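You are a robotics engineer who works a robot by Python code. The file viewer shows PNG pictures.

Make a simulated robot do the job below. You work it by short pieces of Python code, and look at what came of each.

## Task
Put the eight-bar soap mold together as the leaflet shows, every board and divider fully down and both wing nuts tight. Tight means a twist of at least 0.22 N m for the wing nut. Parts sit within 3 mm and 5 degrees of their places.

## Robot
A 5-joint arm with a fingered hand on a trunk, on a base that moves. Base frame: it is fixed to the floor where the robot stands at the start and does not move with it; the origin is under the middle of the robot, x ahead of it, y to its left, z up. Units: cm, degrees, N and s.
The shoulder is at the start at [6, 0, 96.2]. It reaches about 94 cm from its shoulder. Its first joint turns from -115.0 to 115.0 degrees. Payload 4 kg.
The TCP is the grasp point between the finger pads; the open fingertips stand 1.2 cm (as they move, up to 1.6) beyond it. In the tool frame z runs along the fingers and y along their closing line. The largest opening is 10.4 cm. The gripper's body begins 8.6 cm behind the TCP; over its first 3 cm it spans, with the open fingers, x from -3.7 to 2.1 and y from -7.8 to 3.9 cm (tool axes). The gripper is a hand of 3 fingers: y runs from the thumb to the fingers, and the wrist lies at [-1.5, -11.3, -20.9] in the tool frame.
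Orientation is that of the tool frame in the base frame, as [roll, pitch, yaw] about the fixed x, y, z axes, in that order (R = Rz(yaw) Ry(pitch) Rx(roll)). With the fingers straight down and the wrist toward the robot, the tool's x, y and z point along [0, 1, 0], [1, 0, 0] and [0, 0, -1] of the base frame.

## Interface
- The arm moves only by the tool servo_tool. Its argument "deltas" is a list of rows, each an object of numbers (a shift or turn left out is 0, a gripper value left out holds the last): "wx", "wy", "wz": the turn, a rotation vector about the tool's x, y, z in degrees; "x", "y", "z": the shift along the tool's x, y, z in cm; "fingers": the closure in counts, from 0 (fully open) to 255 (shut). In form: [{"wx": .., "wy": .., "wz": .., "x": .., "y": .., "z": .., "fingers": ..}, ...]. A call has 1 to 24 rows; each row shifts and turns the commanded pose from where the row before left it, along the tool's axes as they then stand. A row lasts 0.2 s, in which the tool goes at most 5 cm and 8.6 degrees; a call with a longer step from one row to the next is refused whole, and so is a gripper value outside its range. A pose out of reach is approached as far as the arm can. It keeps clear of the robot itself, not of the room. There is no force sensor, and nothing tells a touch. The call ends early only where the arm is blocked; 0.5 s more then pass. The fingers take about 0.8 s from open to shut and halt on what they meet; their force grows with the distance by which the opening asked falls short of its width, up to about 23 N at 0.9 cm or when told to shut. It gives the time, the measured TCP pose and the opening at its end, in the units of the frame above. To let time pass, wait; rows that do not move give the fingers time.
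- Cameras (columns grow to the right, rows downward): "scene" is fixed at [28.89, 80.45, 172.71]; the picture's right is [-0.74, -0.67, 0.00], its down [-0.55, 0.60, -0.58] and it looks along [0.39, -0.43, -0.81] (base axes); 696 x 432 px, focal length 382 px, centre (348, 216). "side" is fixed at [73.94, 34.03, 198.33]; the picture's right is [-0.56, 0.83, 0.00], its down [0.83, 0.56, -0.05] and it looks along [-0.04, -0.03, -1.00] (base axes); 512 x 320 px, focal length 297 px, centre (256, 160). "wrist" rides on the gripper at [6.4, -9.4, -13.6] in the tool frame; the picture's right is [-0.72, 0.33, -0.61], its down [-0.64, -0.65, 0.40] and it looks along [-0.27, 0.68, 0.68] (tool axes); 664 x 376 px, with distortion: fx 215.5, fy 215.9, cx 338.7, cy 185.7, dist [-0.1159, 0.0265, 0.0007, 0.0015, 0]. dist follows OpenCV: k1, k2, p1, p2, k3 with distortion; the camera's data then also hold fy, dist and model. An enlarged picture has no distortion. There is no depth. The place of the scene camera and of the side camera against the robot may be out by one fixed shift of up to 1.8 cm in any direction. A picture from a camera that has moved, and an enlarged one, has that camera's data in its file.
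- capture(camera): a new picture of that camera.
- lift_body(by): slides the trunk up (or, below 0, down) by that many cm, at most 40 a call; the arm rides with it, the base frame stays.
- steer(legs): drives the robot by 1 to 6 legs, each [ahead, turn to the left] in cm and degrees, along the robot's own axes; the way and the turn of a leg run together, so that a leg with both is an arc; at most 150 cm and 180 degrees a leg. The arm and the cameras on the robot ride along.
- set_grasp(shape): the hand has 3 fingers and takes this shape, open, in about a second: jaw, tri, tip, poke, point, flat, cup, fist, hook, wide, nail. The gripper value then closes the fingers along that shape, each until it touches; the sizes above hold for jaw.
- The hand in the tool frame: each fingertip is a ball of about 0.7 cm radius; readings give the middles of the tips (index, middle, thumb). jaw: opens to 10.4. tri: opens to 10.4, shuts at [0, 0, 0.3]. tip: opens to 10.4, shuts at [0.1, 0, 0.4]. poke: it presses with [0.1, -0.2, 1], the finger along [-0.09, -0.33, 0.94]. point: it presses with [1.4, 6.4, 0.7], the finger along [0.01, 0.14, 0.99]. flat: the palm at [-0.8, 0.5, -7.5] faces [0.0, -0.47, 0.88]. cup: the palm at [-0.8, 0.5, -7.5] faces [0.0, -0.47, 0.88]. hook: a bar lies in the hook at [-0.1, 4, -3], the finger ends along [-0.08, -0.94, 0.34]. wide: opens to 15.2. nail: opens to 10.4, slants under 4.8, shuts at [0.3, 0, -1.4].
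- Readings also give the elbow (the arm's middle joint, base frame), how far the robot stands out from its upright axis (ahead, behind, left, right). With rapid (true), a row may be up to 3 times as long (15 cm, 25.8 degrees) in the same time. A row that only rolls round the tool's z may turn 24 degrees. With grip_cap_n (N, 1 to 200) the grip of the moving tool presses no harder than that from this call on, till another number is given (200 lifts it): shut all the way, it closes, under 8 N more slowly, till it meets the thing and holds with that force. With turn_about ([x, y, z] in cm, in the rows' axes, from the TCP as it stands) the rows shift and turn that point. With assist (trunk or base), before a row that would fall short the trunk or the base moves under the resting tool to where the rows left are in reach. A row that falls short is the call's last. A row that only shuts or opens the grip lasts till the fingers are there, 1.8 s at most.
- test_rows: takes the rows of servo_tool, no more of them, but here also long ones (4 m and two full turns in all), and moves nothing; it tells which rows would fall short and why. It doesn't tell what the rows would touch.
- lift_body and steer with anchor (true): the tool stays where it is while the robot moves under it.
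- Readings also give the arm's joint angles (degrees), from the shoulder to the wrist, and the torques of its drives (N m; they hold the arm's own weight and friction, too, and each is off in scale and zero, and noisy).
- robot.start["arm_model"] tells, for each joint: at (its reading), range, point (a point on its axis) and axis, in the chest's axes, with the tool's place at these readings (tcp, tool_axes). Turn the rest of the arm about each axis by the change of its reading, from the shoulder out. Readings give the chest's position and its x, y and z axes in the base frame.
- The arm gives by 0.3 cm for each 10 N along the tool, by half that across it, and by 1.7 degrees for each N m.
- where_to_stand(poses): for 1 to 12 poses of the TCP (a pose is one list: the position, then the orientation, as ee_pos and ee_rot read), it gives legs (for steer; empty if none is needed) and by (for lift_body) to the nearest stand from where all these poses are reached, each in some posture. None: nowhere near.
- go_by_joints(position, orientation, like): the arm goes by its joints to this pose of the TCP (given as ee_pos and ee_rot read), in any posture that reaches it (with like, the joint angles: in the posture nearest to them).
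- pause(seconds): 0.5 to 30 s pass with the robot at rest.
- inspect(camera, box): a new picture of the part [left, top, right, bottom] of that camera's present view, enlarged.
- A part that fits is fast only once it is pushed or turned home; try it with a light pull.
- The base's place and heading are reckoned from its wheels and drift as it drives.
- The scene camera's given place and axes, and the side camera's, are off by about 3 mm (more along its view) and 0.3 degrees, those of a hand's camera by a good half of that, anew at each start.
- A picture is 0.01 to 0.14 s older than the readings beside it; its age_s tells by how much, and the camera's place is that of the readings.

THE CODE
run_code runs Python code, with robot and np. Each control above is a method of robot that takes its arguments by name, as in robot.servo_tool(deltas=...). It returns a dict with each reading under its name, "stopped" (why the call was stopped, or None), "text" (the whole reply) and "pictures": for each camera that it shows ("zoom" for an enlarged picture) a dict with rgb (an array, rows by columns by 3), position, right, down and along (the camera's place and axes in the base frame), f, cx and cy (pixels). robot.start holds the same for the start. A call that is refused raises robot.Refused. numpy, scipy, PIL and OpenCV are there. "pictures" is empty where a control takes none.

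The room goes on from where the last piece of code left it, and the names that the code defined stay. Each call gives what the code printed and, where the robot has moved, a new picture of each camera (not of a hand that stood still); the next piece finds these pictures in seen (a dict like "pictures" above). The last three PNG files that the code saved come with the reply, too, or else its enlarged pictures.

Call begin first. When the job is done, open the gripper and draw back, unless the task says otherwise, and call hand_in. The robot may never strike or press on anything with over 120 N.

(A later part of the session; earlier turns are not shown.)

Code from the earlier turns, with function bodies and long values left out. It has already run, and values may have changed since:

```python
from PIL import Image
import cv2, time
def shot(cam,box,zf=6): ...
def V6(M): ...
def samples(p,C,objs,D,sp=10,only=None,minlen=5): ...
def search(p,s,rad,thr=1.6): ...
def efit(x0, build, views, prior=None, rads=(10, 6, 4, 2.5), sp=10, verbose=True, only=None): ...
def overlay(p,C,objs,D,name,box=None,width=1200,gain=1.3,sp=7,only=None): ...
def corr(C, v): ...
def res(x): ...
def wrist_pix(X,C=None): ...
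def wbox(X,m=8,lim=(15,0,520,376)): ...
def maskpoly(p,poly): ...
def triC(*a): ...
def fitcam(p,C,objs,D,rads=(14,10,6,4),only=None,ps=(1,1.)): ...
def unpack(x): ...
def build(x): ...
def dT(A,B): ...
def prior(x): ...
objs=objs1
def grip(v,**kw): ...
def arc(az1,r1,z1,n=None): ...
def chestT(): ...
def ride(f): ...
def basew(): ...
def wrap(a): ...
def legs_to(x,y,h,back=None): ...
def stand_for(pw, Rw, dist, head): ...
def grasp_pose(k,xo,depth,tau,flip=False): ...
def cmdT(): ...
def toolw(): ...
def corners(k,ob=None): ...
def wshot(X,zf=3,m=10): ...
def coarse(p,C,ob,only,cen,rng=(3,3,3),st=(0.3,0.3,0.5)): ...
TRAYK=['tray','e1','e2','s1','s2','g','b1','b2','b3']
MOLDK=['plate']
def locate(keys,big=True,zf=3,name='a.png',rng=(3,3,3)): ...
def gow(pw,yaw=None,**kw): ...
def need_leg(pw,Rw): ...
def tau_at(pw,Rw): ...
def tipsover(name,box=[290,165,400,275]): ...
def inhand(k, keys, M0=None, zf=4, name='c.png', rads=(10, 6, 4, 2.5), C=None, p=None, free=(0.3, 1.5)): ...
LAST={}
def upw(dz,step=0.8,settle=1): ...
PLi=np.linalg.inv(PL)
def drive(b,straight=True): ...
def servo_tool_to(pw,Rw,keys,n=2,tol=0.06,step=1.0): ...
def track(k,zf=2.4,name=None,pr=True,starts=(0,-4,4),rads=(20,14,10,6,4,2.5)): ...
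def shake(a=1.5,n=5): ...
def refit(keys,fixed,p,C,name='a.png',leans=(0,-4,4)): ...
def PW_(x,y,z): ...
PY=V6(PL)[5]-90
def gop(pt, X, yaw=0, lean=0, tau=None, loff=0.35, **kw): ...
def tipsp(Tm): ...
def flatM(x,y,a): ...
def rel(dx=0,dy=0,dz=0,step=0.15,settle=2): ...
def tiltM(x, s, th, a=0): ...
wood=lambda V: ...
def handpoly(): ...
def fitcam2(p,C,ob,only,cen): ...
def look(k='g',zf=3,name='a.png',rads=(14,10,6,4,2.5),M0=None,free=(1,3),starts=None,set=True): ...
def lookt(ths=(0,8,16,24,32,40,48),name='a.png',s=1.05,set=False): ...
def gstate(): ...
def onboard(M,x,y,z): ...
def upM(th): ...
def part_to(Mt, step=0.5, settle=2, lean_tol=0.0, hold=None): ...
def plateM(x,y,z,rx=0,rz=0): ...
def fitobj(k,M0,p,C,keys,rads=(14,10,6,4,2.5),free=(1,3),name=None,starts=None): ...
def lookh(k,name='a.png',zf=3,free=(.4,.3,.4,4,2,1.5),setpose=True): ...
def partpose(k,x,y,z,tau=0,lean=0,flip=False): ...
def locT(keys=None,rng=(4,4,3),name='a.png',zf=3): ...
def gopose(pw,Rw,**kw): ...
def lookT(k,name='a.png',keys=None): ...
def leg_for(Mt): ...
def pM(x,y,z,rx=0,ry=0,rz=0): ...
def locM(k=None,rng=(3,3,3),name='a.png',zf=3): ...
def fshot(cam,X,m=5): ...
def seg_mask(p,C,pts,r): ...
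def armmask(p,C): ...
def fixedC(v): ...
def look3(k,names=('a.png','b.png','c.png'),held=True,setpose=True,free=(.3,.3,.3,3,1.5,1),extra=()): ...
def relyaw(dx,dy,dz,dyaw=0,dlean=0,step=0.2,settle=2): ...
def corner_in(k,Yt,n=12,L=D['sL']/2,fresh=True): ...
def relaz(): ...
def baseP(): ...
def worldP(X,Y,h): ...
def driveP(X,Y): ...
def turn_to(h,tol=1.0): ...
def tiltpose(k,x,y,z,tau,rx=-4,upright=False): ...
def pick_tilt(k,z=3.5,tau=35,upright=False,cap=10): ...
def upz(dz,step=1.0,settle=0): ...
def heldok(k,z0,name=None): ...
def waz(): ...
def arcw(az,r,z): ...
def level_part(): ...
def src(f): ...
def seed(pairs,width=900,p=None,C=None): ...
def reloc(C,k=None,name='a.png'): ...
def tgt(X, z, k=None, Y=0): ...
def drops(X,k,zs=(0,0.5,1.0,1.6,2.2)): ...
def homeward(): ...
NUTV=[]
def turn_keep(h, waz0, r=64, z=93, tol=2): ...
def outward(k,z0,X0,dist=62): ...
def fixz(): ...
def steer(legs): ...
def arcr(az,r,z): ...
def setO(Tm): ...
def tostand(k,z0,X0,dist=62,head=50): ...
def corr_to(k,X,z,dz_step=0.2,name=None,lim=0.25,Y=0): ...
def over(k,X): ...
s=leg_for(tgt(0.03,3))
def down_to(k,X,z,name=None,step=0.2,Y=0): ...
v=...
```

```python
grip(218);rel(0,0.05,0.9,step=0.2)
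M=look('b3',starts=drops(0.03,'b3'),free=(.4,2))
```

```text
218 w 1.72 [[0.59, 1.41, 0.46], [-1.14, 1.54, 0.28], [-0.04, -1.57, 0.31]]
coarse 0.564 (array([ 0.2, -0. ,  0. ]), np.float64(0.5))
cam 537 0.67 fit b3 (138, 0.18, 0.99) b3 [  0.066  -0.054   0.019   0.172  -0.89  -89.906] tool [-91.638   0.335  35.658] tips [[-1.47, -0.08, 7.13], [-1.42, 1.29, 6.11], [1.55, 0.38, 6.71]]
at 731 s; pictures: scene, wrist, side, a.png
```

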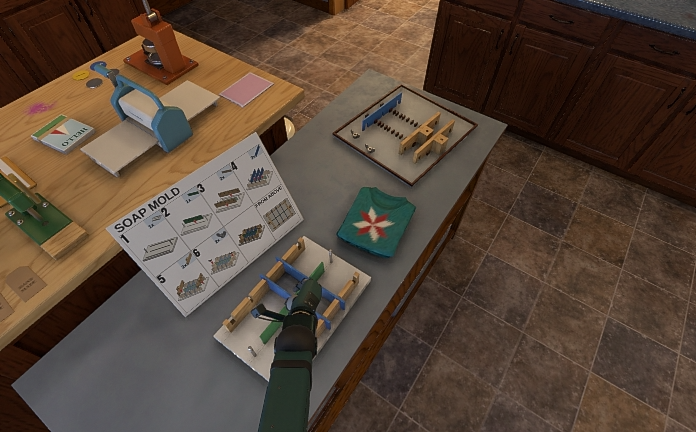

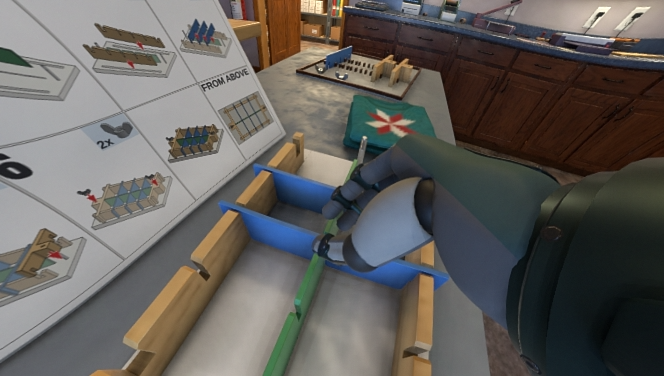

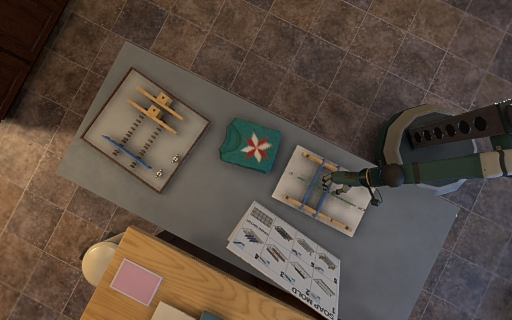

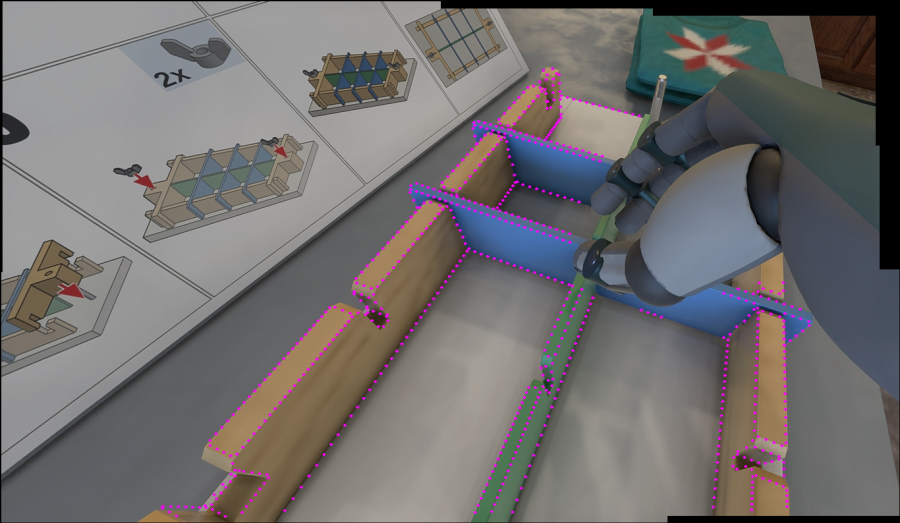

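```python
rel(0,0,2,step=1,settle=0);rel(6,5,5,step=2,settle=1)
M=look3('b3',held=False,names=('a.png','b.png','c.png'));M=look3('b3',held=False,names=('a.png','b.png','c.png'))
MOLDK.append('b3')
for k in MOLDK[1:]: print(k,V6(PLi@objs[k][1]))
```

```text
coarse 0.591 (array([-0., -0.,  0.]), np.float64(0.5))
cam 523 0.51 =>  b3 [  0.038  -0.054   0.067  -0.105  -0.023 -89.947] ends [ 0.028 11.033  0.062] [  0.048 -11.142   0.071] 
      [(93, 0.15), (112, 0.23), (114, 0.3)] [(211, 0.17), (406, 0.12), (329, 0.11)] plate shift [0.146 0.102 0.011]
coarse 0.588 (array([ 0.2, -0. ,  0. ]), np.float64(0.0))
cam 565 0.19 =>  b3 [  0.037  -0.055   0.069  -0.116   0.008 -89.955] ends [ 0.029 11.033  0.071] [  0.046 -11.143   0.068] 
      [(93, 0.14), (114, 0.24), (115, 0.27)] [(210, 0.16), (404, 0.13), (332, 0.12)] plate shift [0.146 0.104 0.012]
g [ 0.021 -0.016 -0.961  1.577  0.039 -0.062]
s2 [ 0.028 -9.161 -0.933 -0.211  0.017 -0.028]
s1 [ 0.028  9.114 -0.931  0.222  0.093 -0.079]
b1 [ -6.133  -0.043   0.071  -0.186  -0.089 -90.086]
b3 [  0.037  -0.055   0.069  -0.116   0.008 -89.955]
at 734 s; pictures: scene, wrist, side, a.png, b.png, c.png
```

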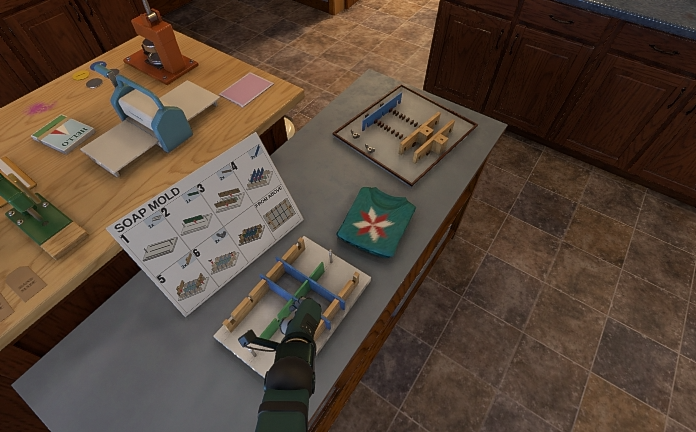

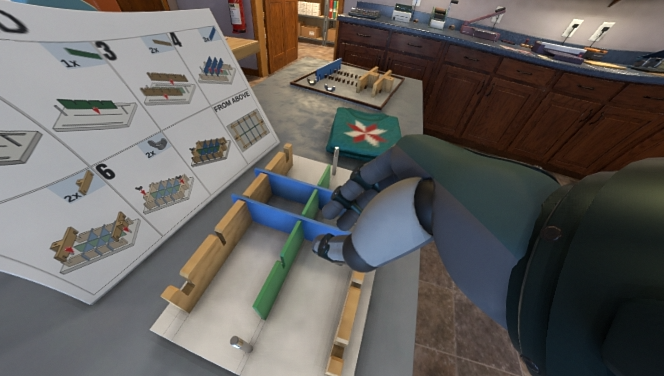

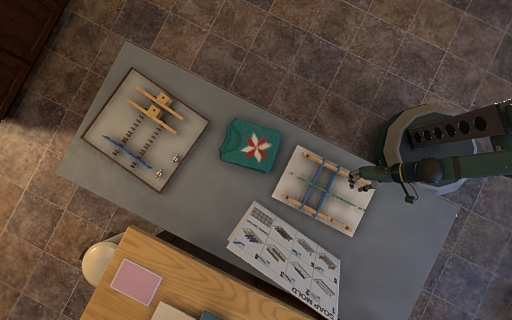

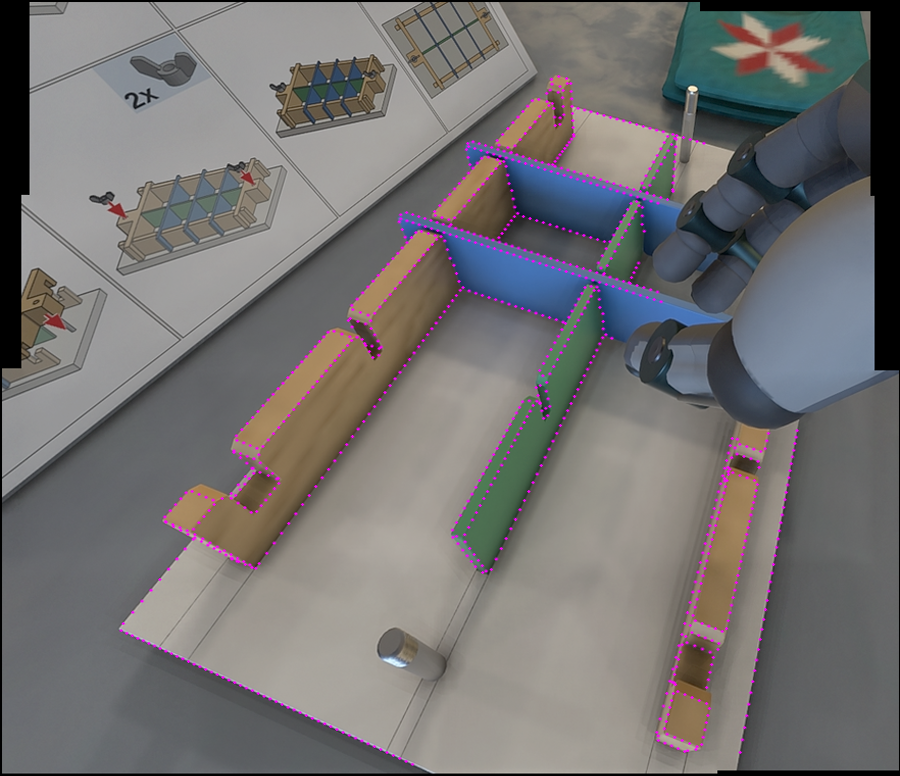

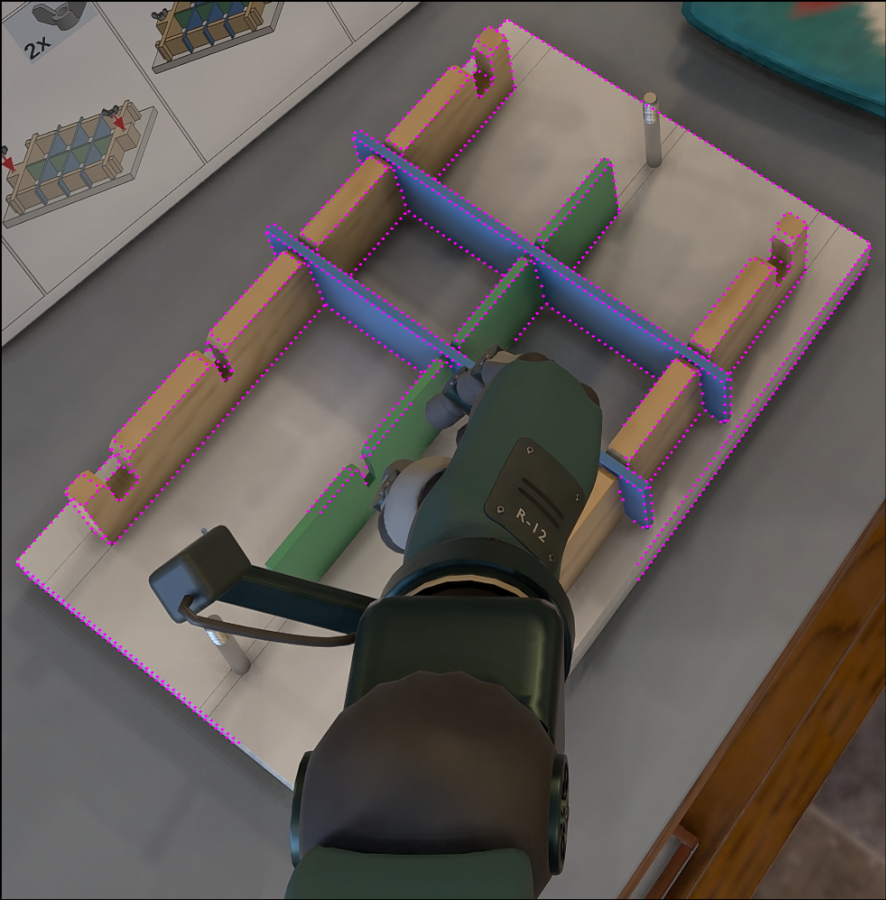

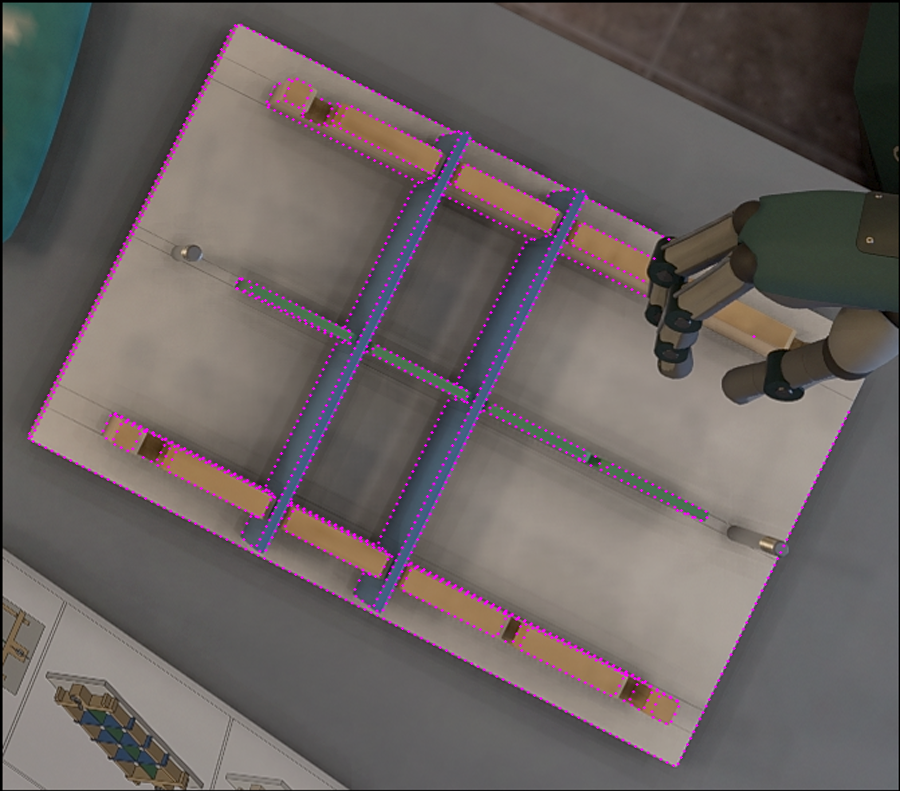

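```python
def homeward(b,head=40):
    upz(97-toolw()[2,3],step=2.5);arcr(-90,54,97)
    turn_to(97.3,2);driveP(-15,55);locM(None,rng=(4,4,3),name=None);print(baseP())
    arcr(-50,52,99);driveP(-108,55);drive(b);arcr(-25,55,98);turn_to(head,2)
pg,Rg=tiltpose('b2',0,-0.15,3.5,35,upright=True)
homeward(stand_for(pg,Rg,64,40))
gopose(pg+[-9,-7,13],Rg,step=3)
p,C=locT(rng=(5,5,4));print(tau_at(pg,Rg))
```

```text
base [12.467 35.976 96.622] wanted [12.565 39.326  0.   ]
plate frame [-18.31   55.521  96.622]
coarse 0.547 (array([0.2, 0.8, 0. ]), np.float64(1.0))
coarse 0.549 (array([-0., -0.,  0.]), np.float64(0.0))
cam 870 0.23 tool [65.115 47.594 97.01 ] [-35.687   0.575  34.094] was [65.429 48.161 96.95 ] [-34.402   0.564  35.23 ] base [11.894 36.6   95.337]
[-17.619  56.01   95.337]
base [ 22.752 -51.779  97.14 ] wanted [ 24.333 -52.927   0.   ]
plate frame [-106.661   56.423   97.14 ]
base [ 33.499 -71.731 117.834] wanted [ 33.529 -71.863  40.   ]
coarse 0.581 (array([ 1.3, -2.3,  0. ]), np.float64(0.5))
coarse 0.668 (array([-0.2, -0.2,  0. ]), np.float64(-1.0))
cam 865 0.29 tool [ 86.786 -17.391  93.783] [ 1.814 -4.023 35.886] was [ 87.731 -19.784  93.648] [ 1.501 -3.286 35.841] base [ 32.865 -69.647  38.649]
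33.06997404539511
at 764 s; pictures: scene, wrist, side, a.png
```

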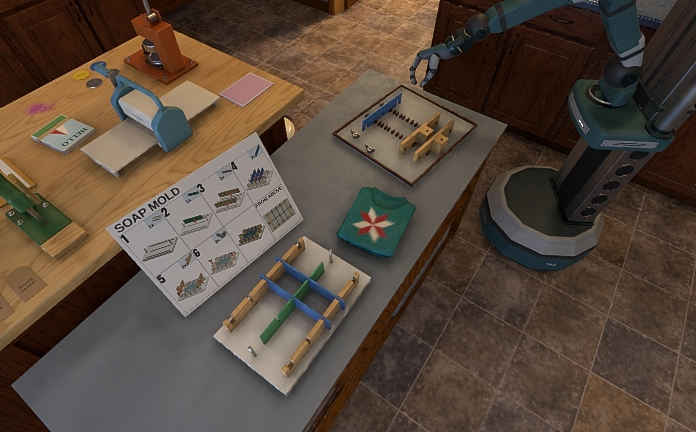

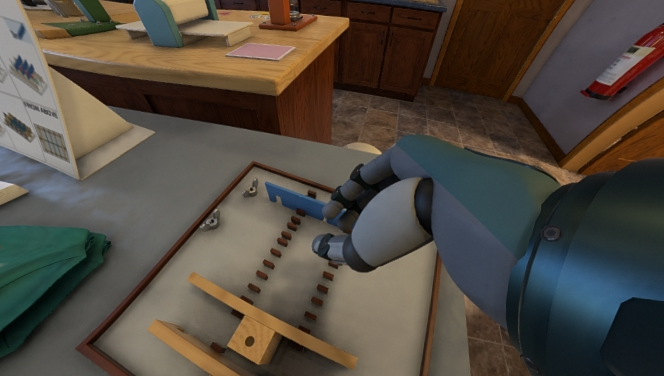

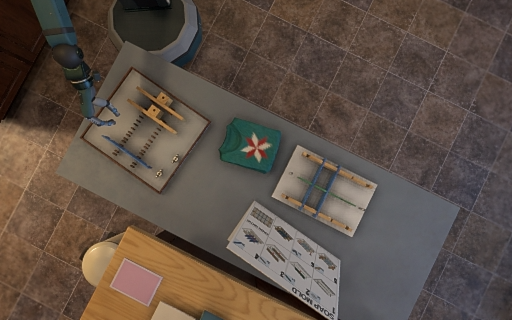

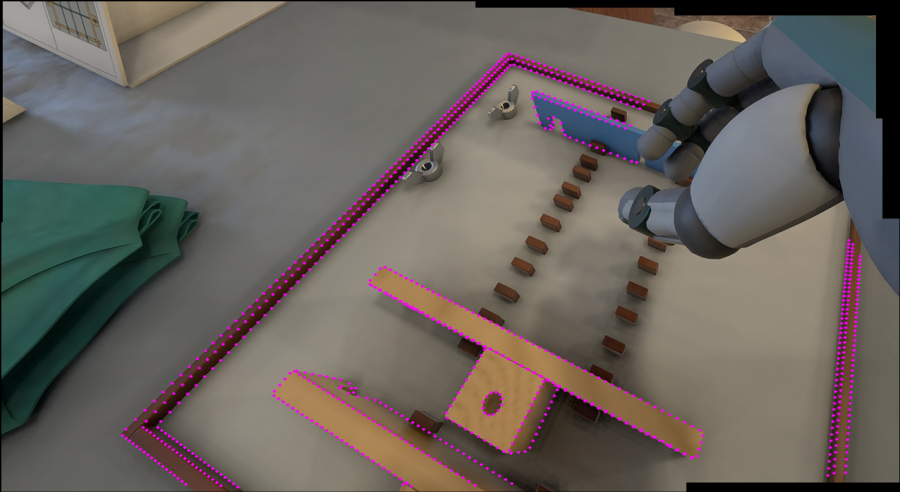

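```python
pn=shot('wrist',[185,165,275,245],6);NUTV.append((pn,LAST['C'].copy()))
pg,Rg=tiltpose('b2',0,-0.15,3.5,33,upright=True)
gopose(pg+[0,0,5],Rg,step=2,settle=2)
p,C=locT(rng=(1.5,1.5,1),name=None);refit(['b2'],['tray','e1','e2'],p,C,name='c.png')
pn=shot('wrist',[90,190,250,325],6);NUTV.append((pn,LAST['C'].copy()))
grip(216)
pick_tilt('b2',3.55,33,upright=True)
```

```text
coarse 0.677 (array([0.6, 0.3, 0. ]), np.float64(0.0))
coarse 0.697 (array([-0.2, -0. ,  0. ]), np.float64(0.0))
cam 687 0.24 tool [ 96.26  -13.083  85.734] [ 1.424 -3.419 33.479] was [ 96.732 -12.774  85.654] [ 1.385 -2.618 33.784] base [ 32.443 -69.99   38.687]
b2 (array([-0.107,  0.046, -0.   ,  0.365,  0.003,  0.178]), 203, 0.08) [ 96.512 -12.688  76.861   0.473  -0.026  89.382]
216 w 1.68 [[0.53, 1.52, 0.32], [-1.07, 1.42, 0.34], [-0.04, -1.57, 0.31]]
coarse 0.711 (array([-0. , -0.2,  0. ]), np.float64(0.0))
cam 754 0.17 tool [ 96.77  -12.682  83.853] [ 1.322 -3.327 33.39 ] was [ 96.711 -12.882  83.904] [ 1.564 -2.552 33.516] base [ 32.25  -69.527  38.445]
coarse 0.71 (array([ 0.2, -0.2,  0. ]), np.float64(0.5))
cam 760 0.19 tool [ 96.469 -12.829  80.768] [ 1.832 -3.408 32.88 ] was [ 96.685 -12.88   80.704] [ 1.564 -2.579 33.068] base [ 32.301 -69.777  38.714]
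wanted [ 96.685 -12.88   80.704] [ 1.564 -3.354 33.064]
[[0.53, 1.52, 0.32], [-1.07, 1.42, 0.34], [-0.04, -1.57, 0.31]]
255 w 0.36 [[0.58, 0.65, 0.41], [-1.23, 0.89, 0.41], [0.02, -1.16, 0.3]]
t 771.7 tip point in part [ 0.022 -0.215  3.472] ylt [-87.3    -6.147  32.076] {(0, 'b2'): (214, 0.09)} [[0.58, 0.65, 0.41], [-1.12, 0.85, 0.44], [0.0, -0.89, 0.12]]
t 773.7 tip point in part [ 0.023 -0.235  3.492] ylt [-87.302  -6.295  32.184] {(0, 'b2'): (215, 0.09)} [[0.51, 0.59, 0.41], [-1.11, 0.66, 0.41], [0.0, -0.89, 0.12]]
at 774 s; pictures: scene, wrist, side, c.png, a.png, b.png
```

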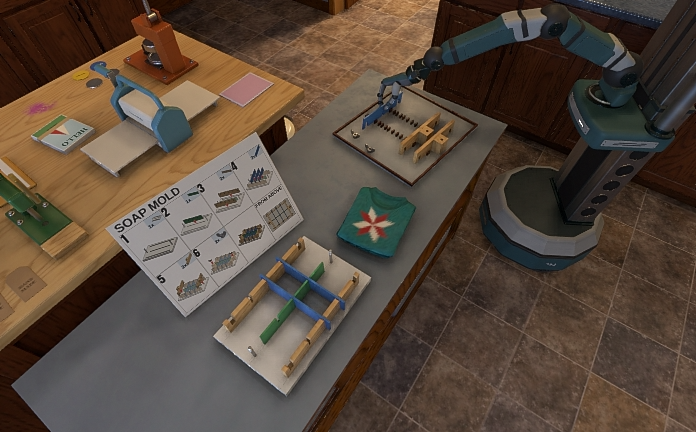

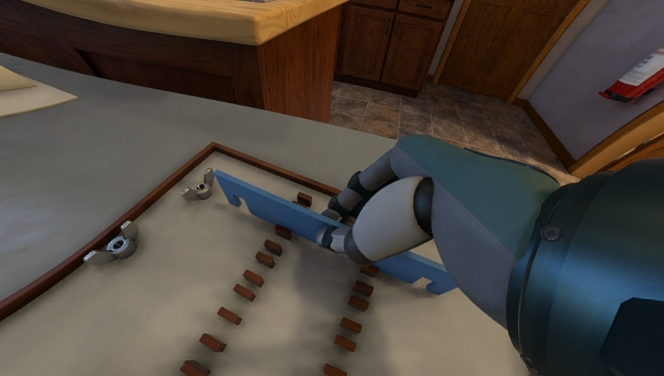

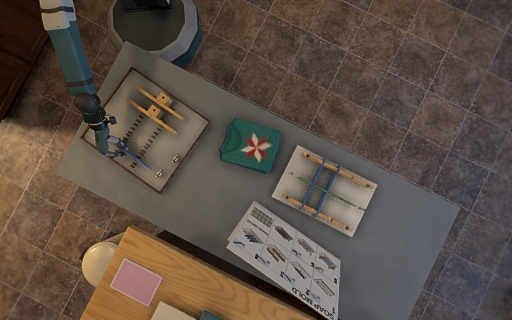

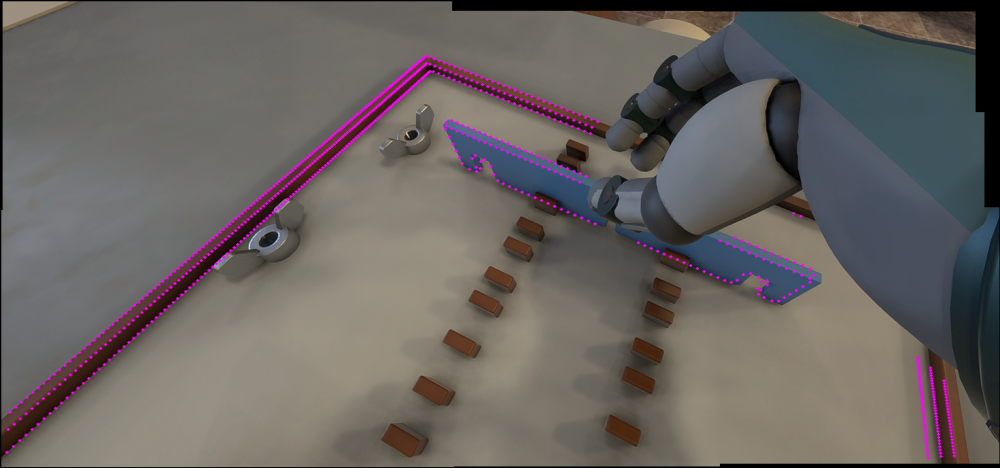

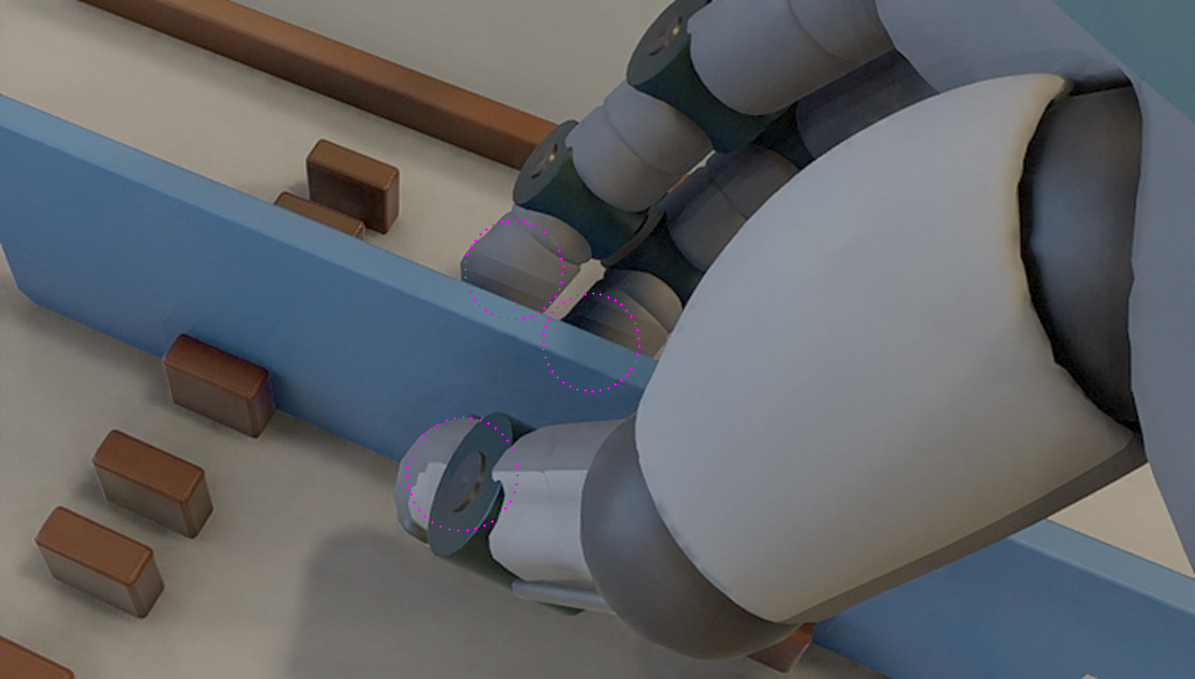

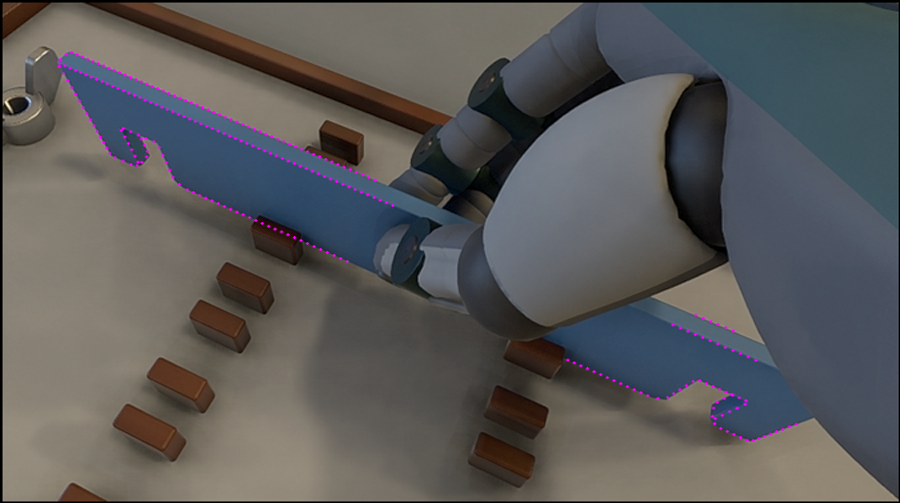

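```python
upw(2,0.5,0);upw(9.5,1.5,1);heldok('b2',3.49);level_part();TRAYK.remove('b2');fixz()
def outward(k,z0):
    arcw(42,66,92.5)
    b=baseP();a=PY+90+np.degrees(np.arctan2(55-b[1],-108-b[0]))
    turn_keep(a,42,66,92.5);driveP(-108,55);heldok(k,z0);arcr(-60,62,92.5)
    driveP(-42,55);heldok(k,z0);arcr(-108,58,92.5)
    driveP(18,55);heldok(k,z0);locM(k,rng=(6,6,4));print(baseP())
outward('b2',3.49)
```

```text
t 776.7 tip point in part [ 0.024 -0.215  3.524] ylt [-89.765  -0.831  32.993] {(0, 'b2'): (208, 0.08)} [[0.56, 0.76, 0.38], [-1.11, 0.66, 0.41], [0.0, -0.81, 0.37]]
base [ 24.195 -52.523 115.636] wanted [ 24.333 -52.927   0.   ]
plate frame [-107.582   55.085  115.636]
t 793.3 tip point in part [-0.002 -0.179  3.529] ylt [-90.073   2.739  33.798] {(0, 'b2'): (207, 0.07)} [[0.65, 0.73, 0.38], [-1.12, 0.71, 0.28], [-0.05, -0.81, 0.2]]
base [17.179 12.176 94.839] wanted [15.981 12.543  0.   ]
plate frame [-42.515  53.858  94.839]
t 799.3 tip point in part [ 0.001 -0.174  3.51 ] ylt [-90.741   4.518  33.809] {(0, 'b2'): (210, 0.18)} [[0.65, 0.73, 0.38], [-1.12, 0.71, 0.28], [-0.05, -0.81, 0.2]]
base [ 8.83  71.346 98.067] wanted [ 8.389 72.06   0.   ]
plate frame [17.236 54.652 98.067]
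t 807.0 tip point in part [-0.048 -0.15   3.497] ylt [-90.04    5.637  35.242] {(0, 'b2'): (206, 0.32)} [[0.65, 0.73, 0.38], [-1.12, 0.71, 0.28], [-0.05, -0.81, 0.2]]
coarse 0.283 (array([-4.2,  4.2,  0. ]), np.float64(1.0))
coarse 0.558 (array([ 0.2, -0.2,  0. ]), np.float64(1.0))
cam 613 0.23 tool [69.34  63.209 92.939] [-51.618  -0.51   32.395] was [65.123 67.202 92.99 ] [-49.944  -0.831  33.067] base [13.193 68.996 96.394]
[14.353 50.622 96.394]
at 807 s; pictures: scene, wrist, side, a.png
```

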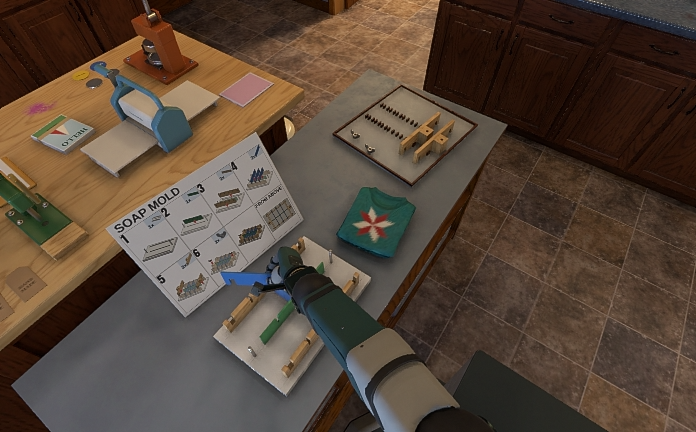

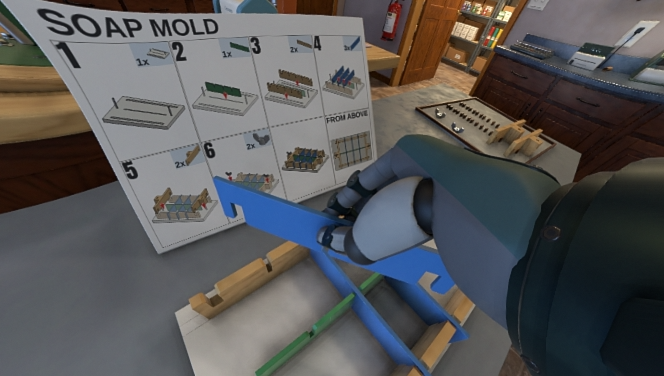

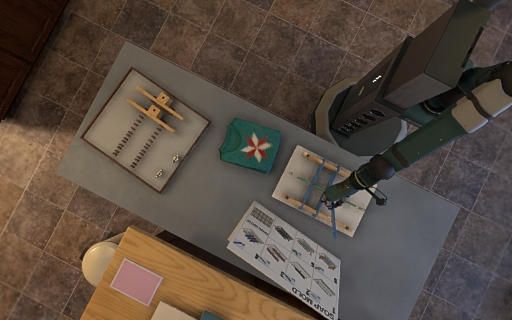

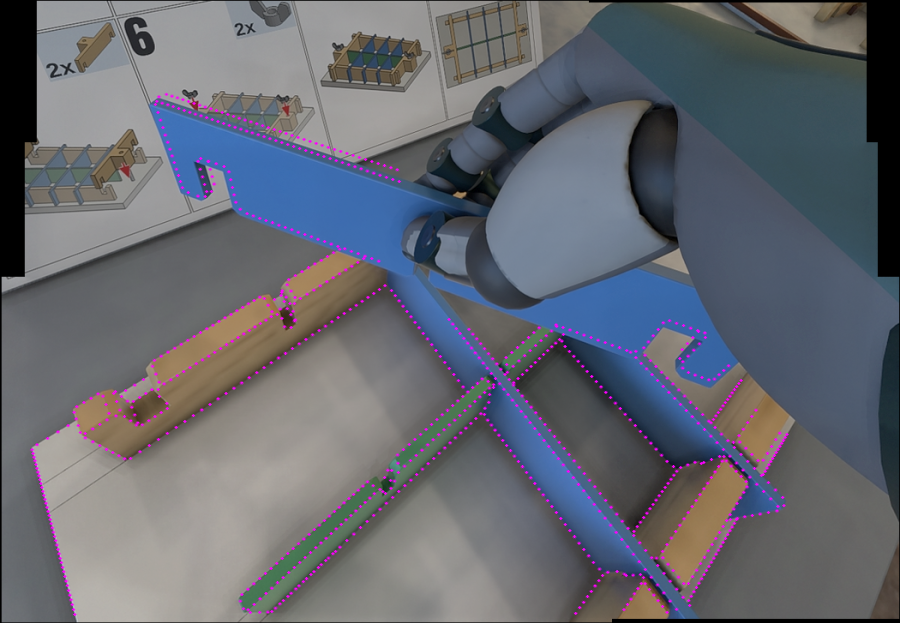

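```python
tostand('b2',3.49,6.21)
v=over('b2',6.21);print('leg',leg_for(tgt(6.21,3)))
```

```text
stand [65.85  53.306]
base [  3.838 120.679  99.705] wanted [  4.015 119.74    0.   ]
plate frame [66.803 53.361 99.705]
t 817.4 tip point in part [-0.118 -0.167  3.482] ylt [-90.636   5.732  34.89 ] {(0, 'b2'): (209, 0.41)} [[0.61, 0.71, 0.4], [-1.14, 0.59, 0.26], [-0.05, -0.81, 0.2]]
coarse 0.586 (array([-0.7, -0.4,  0. ]), np.float64(-0.5))
coarse 0.605 (array([ 0.2, -0.2,  0. ]), np.float64(-0.5))
cam 498 0.17 tool [52.166 78.873 92.374] [-85.809  -0.716  32.464] was [51.613 78.47  92.32 ] [-86.444  -0.831  33.067] base [  4.01  120.504  49.818]
[66.608 53.213 49.818] leg 0.683945845142423
coarse 0.61 (array([ 0.2, -0. ,  0. ]), np.float64(0.0))
cam 510 0.17 fit b2 (194, 0.4, 0.92) 
   b2 [ 19.763  10.519   9.942   6.343   2.329 -92.391] ends [20.226 21.588 10.393] [19.301 -0.55   9.491] 
     tool [-93.088  -0.714  32.466] held [-0.117 -0.17   3.49 ] [-90.67   5.6   34.87]
-0.6976945271713627
-0.702956469896383
coarse 0.549 (array([ 0.2, -0.2,  0. ]), np.float64(0.5))
cam 475 0.28 fit b2 (186, 0.35, 0.98) 
   b2 [  6.296   0.042   6.136  -0.659  -0.033 -90.303] ends [ 6.355 11.129  6.129] [  6.238 -11.046   6.142] 
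     tool [-90.803   5.463  34.918] held [-0.089 -0.18   3.518] [-90.496   4.804  34.88 ]
0.2704592073145125
coarse 0.564 (array([-0., -0.,  0.]), np.float64(0.0))
cam 463 0.27 fit b2 (187, 0.39, 0.98) 
   b2 [  6.214   0.001   5.334   0.022   1.015 -90.119] ends [ 6.237 11.087  5.531] [  6.191 -11.085   5.138] 
     tool [-90.452   4.815  34.008] held [-0.109 -0.182  3.512] [-90.418   4.83   35.028]
leg -0.5181259267400681
at 822 s; pictures: scene, wrist, side, a.png
```

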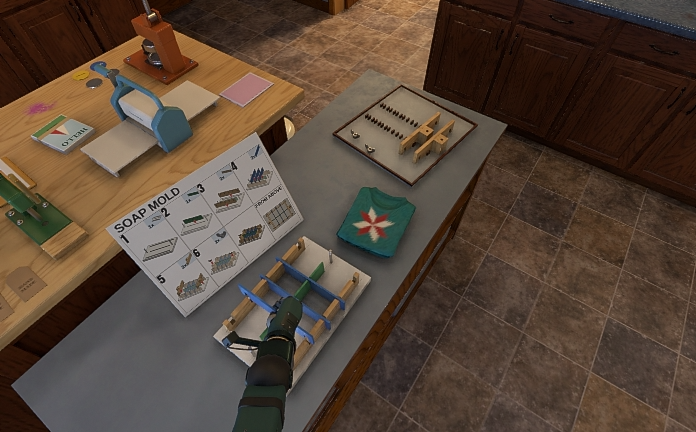

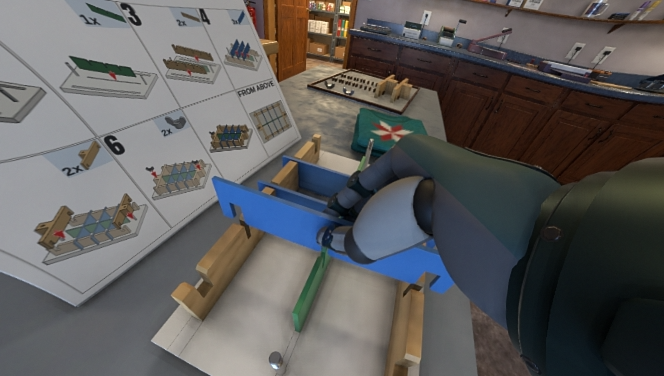

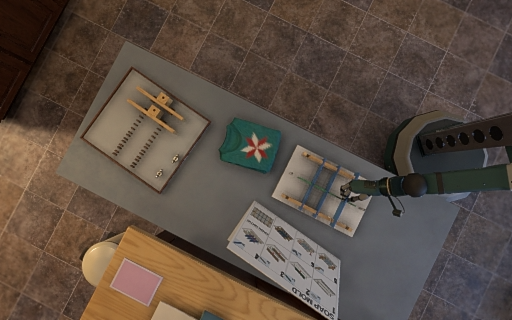

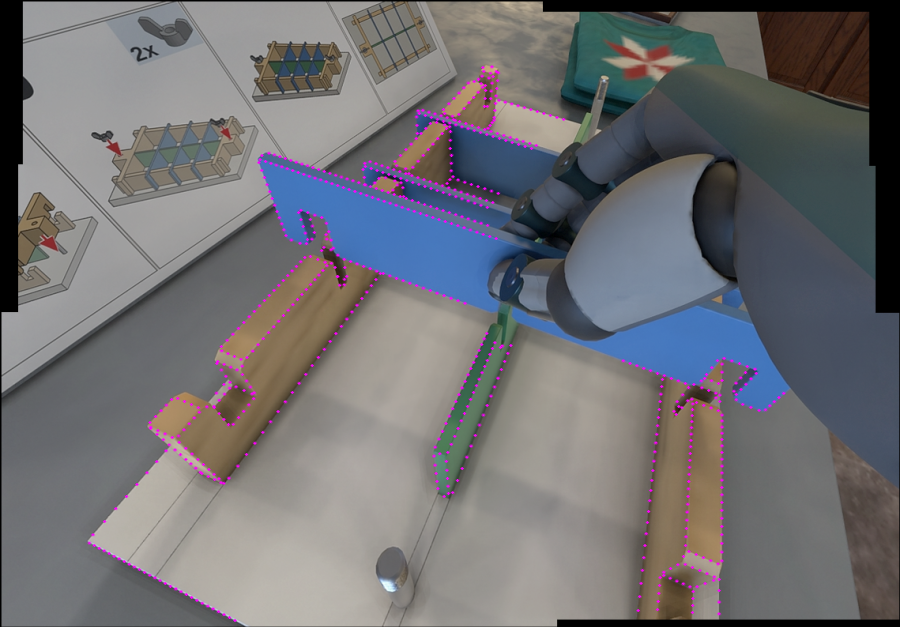

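```python
rel(0,-0.09,-0.1,step=0.1);lookh('b2',name=None)
v=down_to('b2',6.21,4.4,Y=-0.08)
if v[2]<4.65:
    v=down_to('b2',6.21,3.0,Y=-0.07)
    if v[2]<3.25: v=down_to('b2',6.21,2.33,name='a.png',step=0.15,Y=-0.05)
print(np.round(tipsp(LAST['Tm']),2))
```

```text
coarse 0.581 (array([-0., -0.,  0.]), np.float64(-0.5))
cam 462 0.26 fit b2 (186, 0.38, 0.97) 
   b2 [  6.26   -0.136   5.285   0.15    1.309 -90.287] ends [ 6.316 10.949  5.539] [  6.205 -11.22    5.032] 
     tool [-90.409   4.8    34.046] held [-0.155 -0.188  3.496] [-90.232   4.946  35.36 ]
coarse 0.51 (array([-0. ,  0.2,  0. ]), np.float64(-0.5))
cam 447 0.38 fit b2 (167, 0.33, 0.97) 
   b2 [  6.093  -0.073   4.359   0.735   0.803 -90.954] ends [ 6.277 11.012  4.514] [  5.908 -11.158   4.204] 
     tool [-90.488   4.852  34.008] held [-0.167 -0.171  3.473] [-89.602   5.593  34.809]
coarse 0.551 (array([ 0.2, -0. ,  0. ]), np.float64(0.0))
cam 441 0.35 fit b2 (167, 0.38, 1.0) 
   b2 [  6.218   0.052   2.986   0.513   0.251 -90.278] ends [ 6.272 11.14   3.034] [  6.164 -11.035   2.937] 
     tool [-90.46    4.846  34.056] held [-0.06  -0.176  3.488] [-90.203   5.358  34.31 ]
coarse 0.569 (array([-0., -0.,  0.]), np.float64(-0.5))
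cam 453 0.34 fit b2 (159, 0.32, 1.0) 
   b2 [  6.29    0.012   2.441   0.791  -0.209 -90.6  ] ends [ 6.406 11.099  2.4  ] [  6.174 -11.075   2.481] 
     tool [-90.438   4.798  34.1  ] held [-0.009 -0.156  3.483] [-89.82    5.588  33.887]
[[ 5.38 -0.5   6.3 ]
 [ 5.31  0.98  5.48]
 [ 6.86 -0.01  6.07]]
at 828 s; pictures: scene, wrist, side, a.png
```

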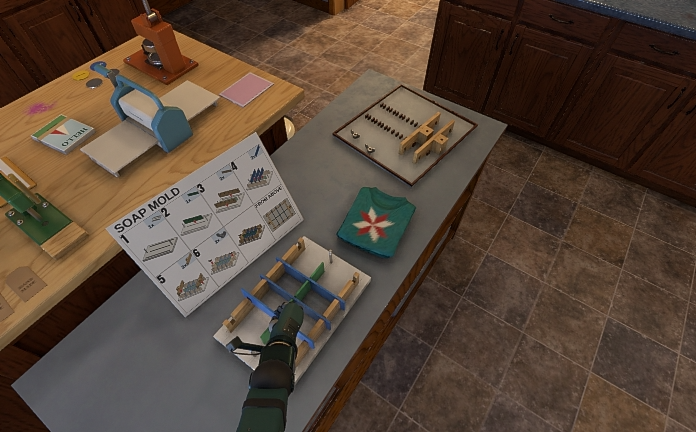

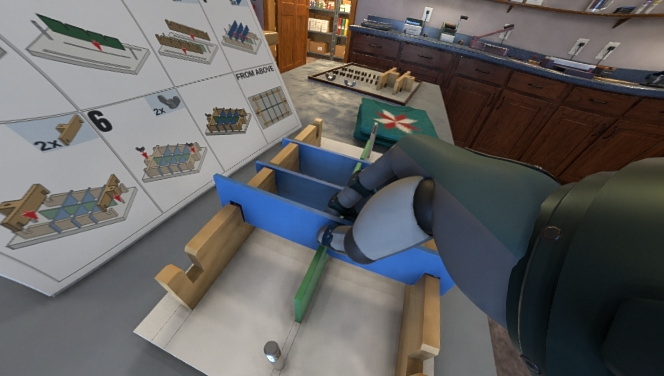

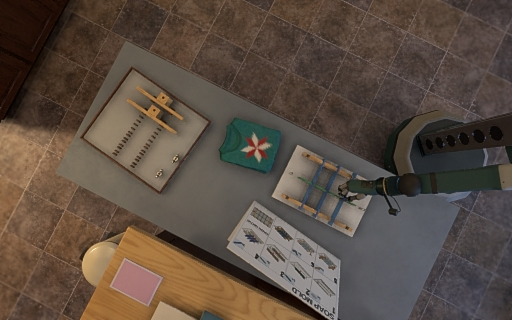

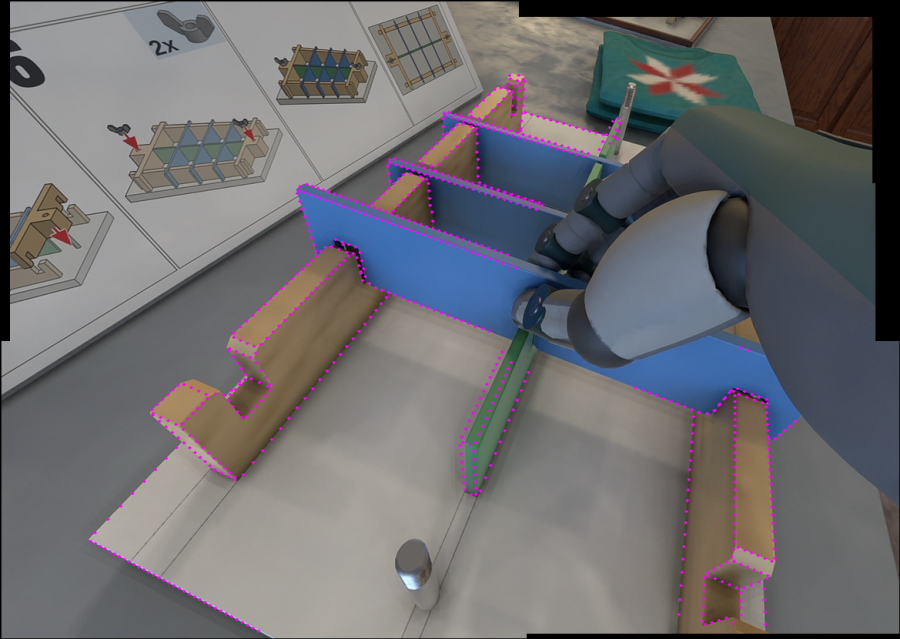

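```python
rel(-0.08,0,-0.18,step=0.1);lookh('b2',name=None)
grip(218);rel(0,0.05,0.9,step=0.2)
M=look('b2',starts=drops(6.21,'b2'),free=(.4,2))
```

```text
coarse 0.55 (array([-0., -0.,  0.]), np.float64(-0.5))
cam 455 0.5 fit b2 (155, 0.27, 1.0) 
   b2 [  6.314   0.022   2.42    1.41   -0.527 -90.877] ends [ 6.483 11.108  2.318] [  6.144 -11.064   2.522] 
     tool [-90.489   4.821  34.128] held [ 0.005 -0.139  3.488] [-89.567   6.228  33.589]
218 w 1.95 [[0.69, 1.48, 0.4], [-1.13, 1.41, 0.43], [0.11, -1.7, 0.19]]
coarse 0.457 (array([-0. ,  0.2,  0. ]), np.float64(-0.5))
cam 428 0.38 fit b2 (177, 0.13, 0.99) b2 [  6.212   0.011   0.04   -0.17   -0.215 -89.891] tool [-90.469   4.807  34.095] tips [[4.5, -0.6, 7.04], [4.5, 0.89, 5.99], [7.57, 0.02, 6.46]]
at 832 s; pictures: scene, wrist, side, a.png
```

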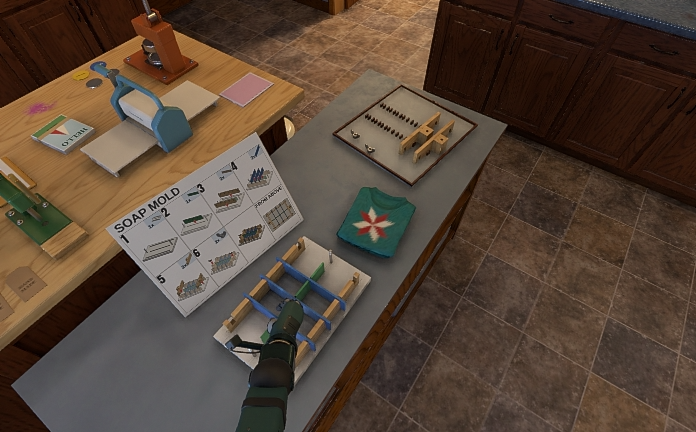

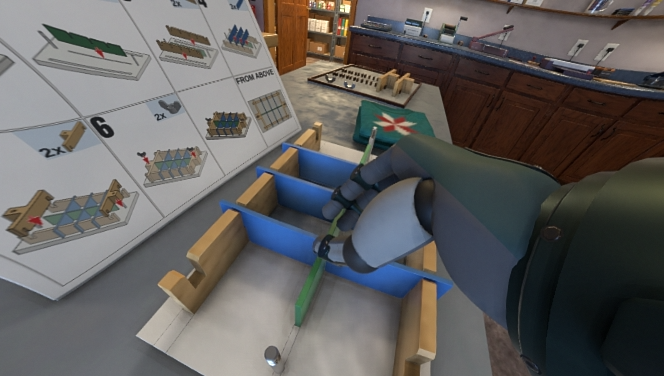

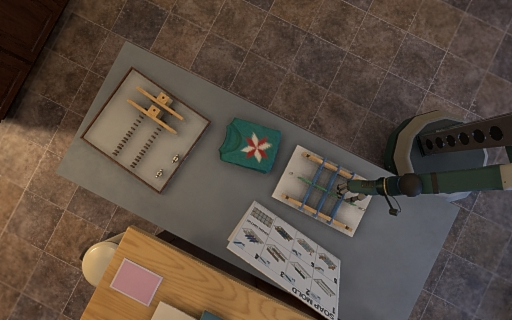

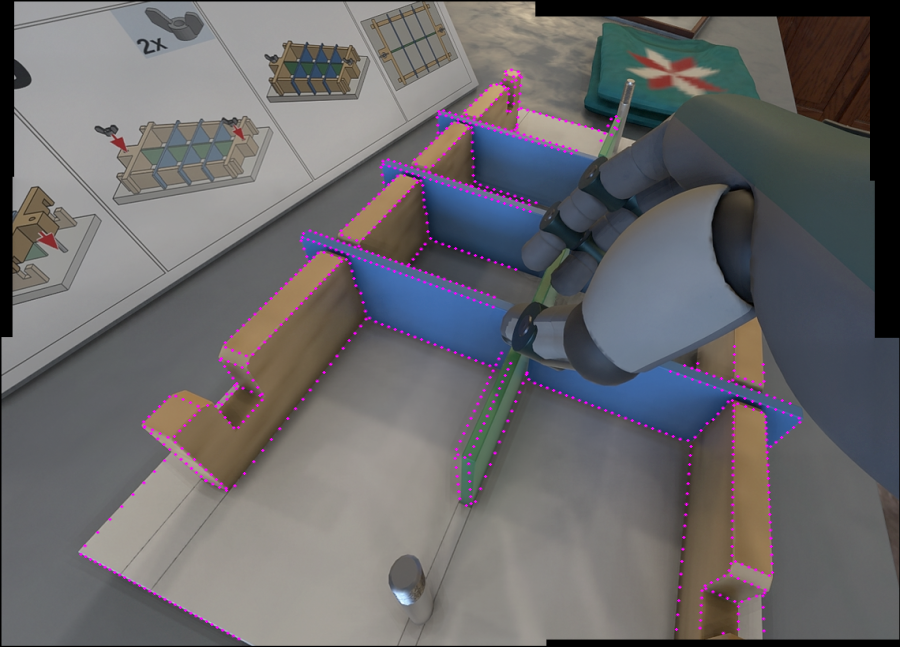

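```python
rel(0,0,3,step=1,settle=0);rel(2,2,3,step=2,settle=0);rel(12,10,1,step=3,settle=2)
M=look3('b2',held=False,names=(None,None,None));M=look3('b2',held=False,names=(None,None,None))
MOLDK.append('b2')
for k in MOLDK[1:]: print(k,V6(PLi@objs[k][1]))
def studpts(s,r=0.4,top=7.0,X=15.31): return np.array([PW_(s*X+a,b,z) for a in(-r,r) for b in(-r,r) for z in (0,top)])
SV=[]
def studview(s,cam,C,m=6):
    X=studpts(s);p=wshot(X,6,m) if cam=='wrist' else fshot(cam,X,m);SV.append((s,p,C));return p
ims=[]
for s in (1,-1):
    for cam,C in zip(('wrist','scene','side'),LAST['Cs']): ims.append(studview(s,cam,C.copy())['rgb'])
def montage(ims,name,h=520,cols=3,gain=1.3):
    t=[]
    for im in ims:
        s=min(h/im.shape[0],h/im.shape[1]);a=cv2.resize(im,None,fx=s,fy=s,interpolation=cv2.INTER_CUBIC);o=np.zeros((h,h,3),np.uint8);o[:a.shape[0],:a.shape[1]]=a[:h,:h];t.append(o)
    while len(t)%cols:t.append(t[0]*0)
    o=np.concatenate([np.concatenate(t[i:i+cols],1) for i in range(0,len(t),cols)],0)
    Image.fromarray((255*(o/255.)**(1/gain)).astype(np.uint8)).save(name)
montage(ims,'a.png');print([i.shape for i in ims])
```

```text
coarse 0.587 (array([0.4, 0.2, 0. ]), np.float64(0.0))
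cam 463 0.37 =>  b2 [  6.217   0.044   0.051   0.021   0.018 -89.99 ] ends [ 6.215 11.132  0.055] [  6.219 -11.044   0.048] 
      [(109, 0.11), (192, 0.25), (124, 0.26)] [(173, 0.29), (565, 0.16), (422, 0.21)] plate shift [0.18  0.123 0.035]
coarse 0.582 (array([ 0.2, -0. ,  0. ]), np.float64(0.0))
cam 455 0.21 =>  b2 [  6.217   0.044   0.052   0.022   0.024 -89.991] ends [ 6.215 11.132  0.057] [  6.219 -11.044   0.047] 
      [(110, 0.16), (192, 0.25), (125, 0.24)] [(173, 0.27), (565, 0.17), (423, 0.21)] plate shift [0.181 0.123 0.035]
g [ 0.023 -0.055 -0.963  3.298  0.039 -0.062]
s2 [ 0.023 -9.15  -0.933 -0.411  0.017 -0.028]
s1 [ 0.027  9.12  -0.931 -0.148  0.093 -0.079]
b1 [ -6.135   0.042   0.071  -0.217  -0.089 -90.086]
b3 [  0.04    0.04    0.069  -0.12    0.008 -89.955]
b2 [  6.217   0.044   0.052   0.022   0.024 -89.991]
[(376, 664, 3), (432, 696, 3), (319, 511, 3), (377, 664, 3), (432, 696, 3), (320, 512, 3)]
at 836 s; pictures: scene, wrist, side, a.png
```

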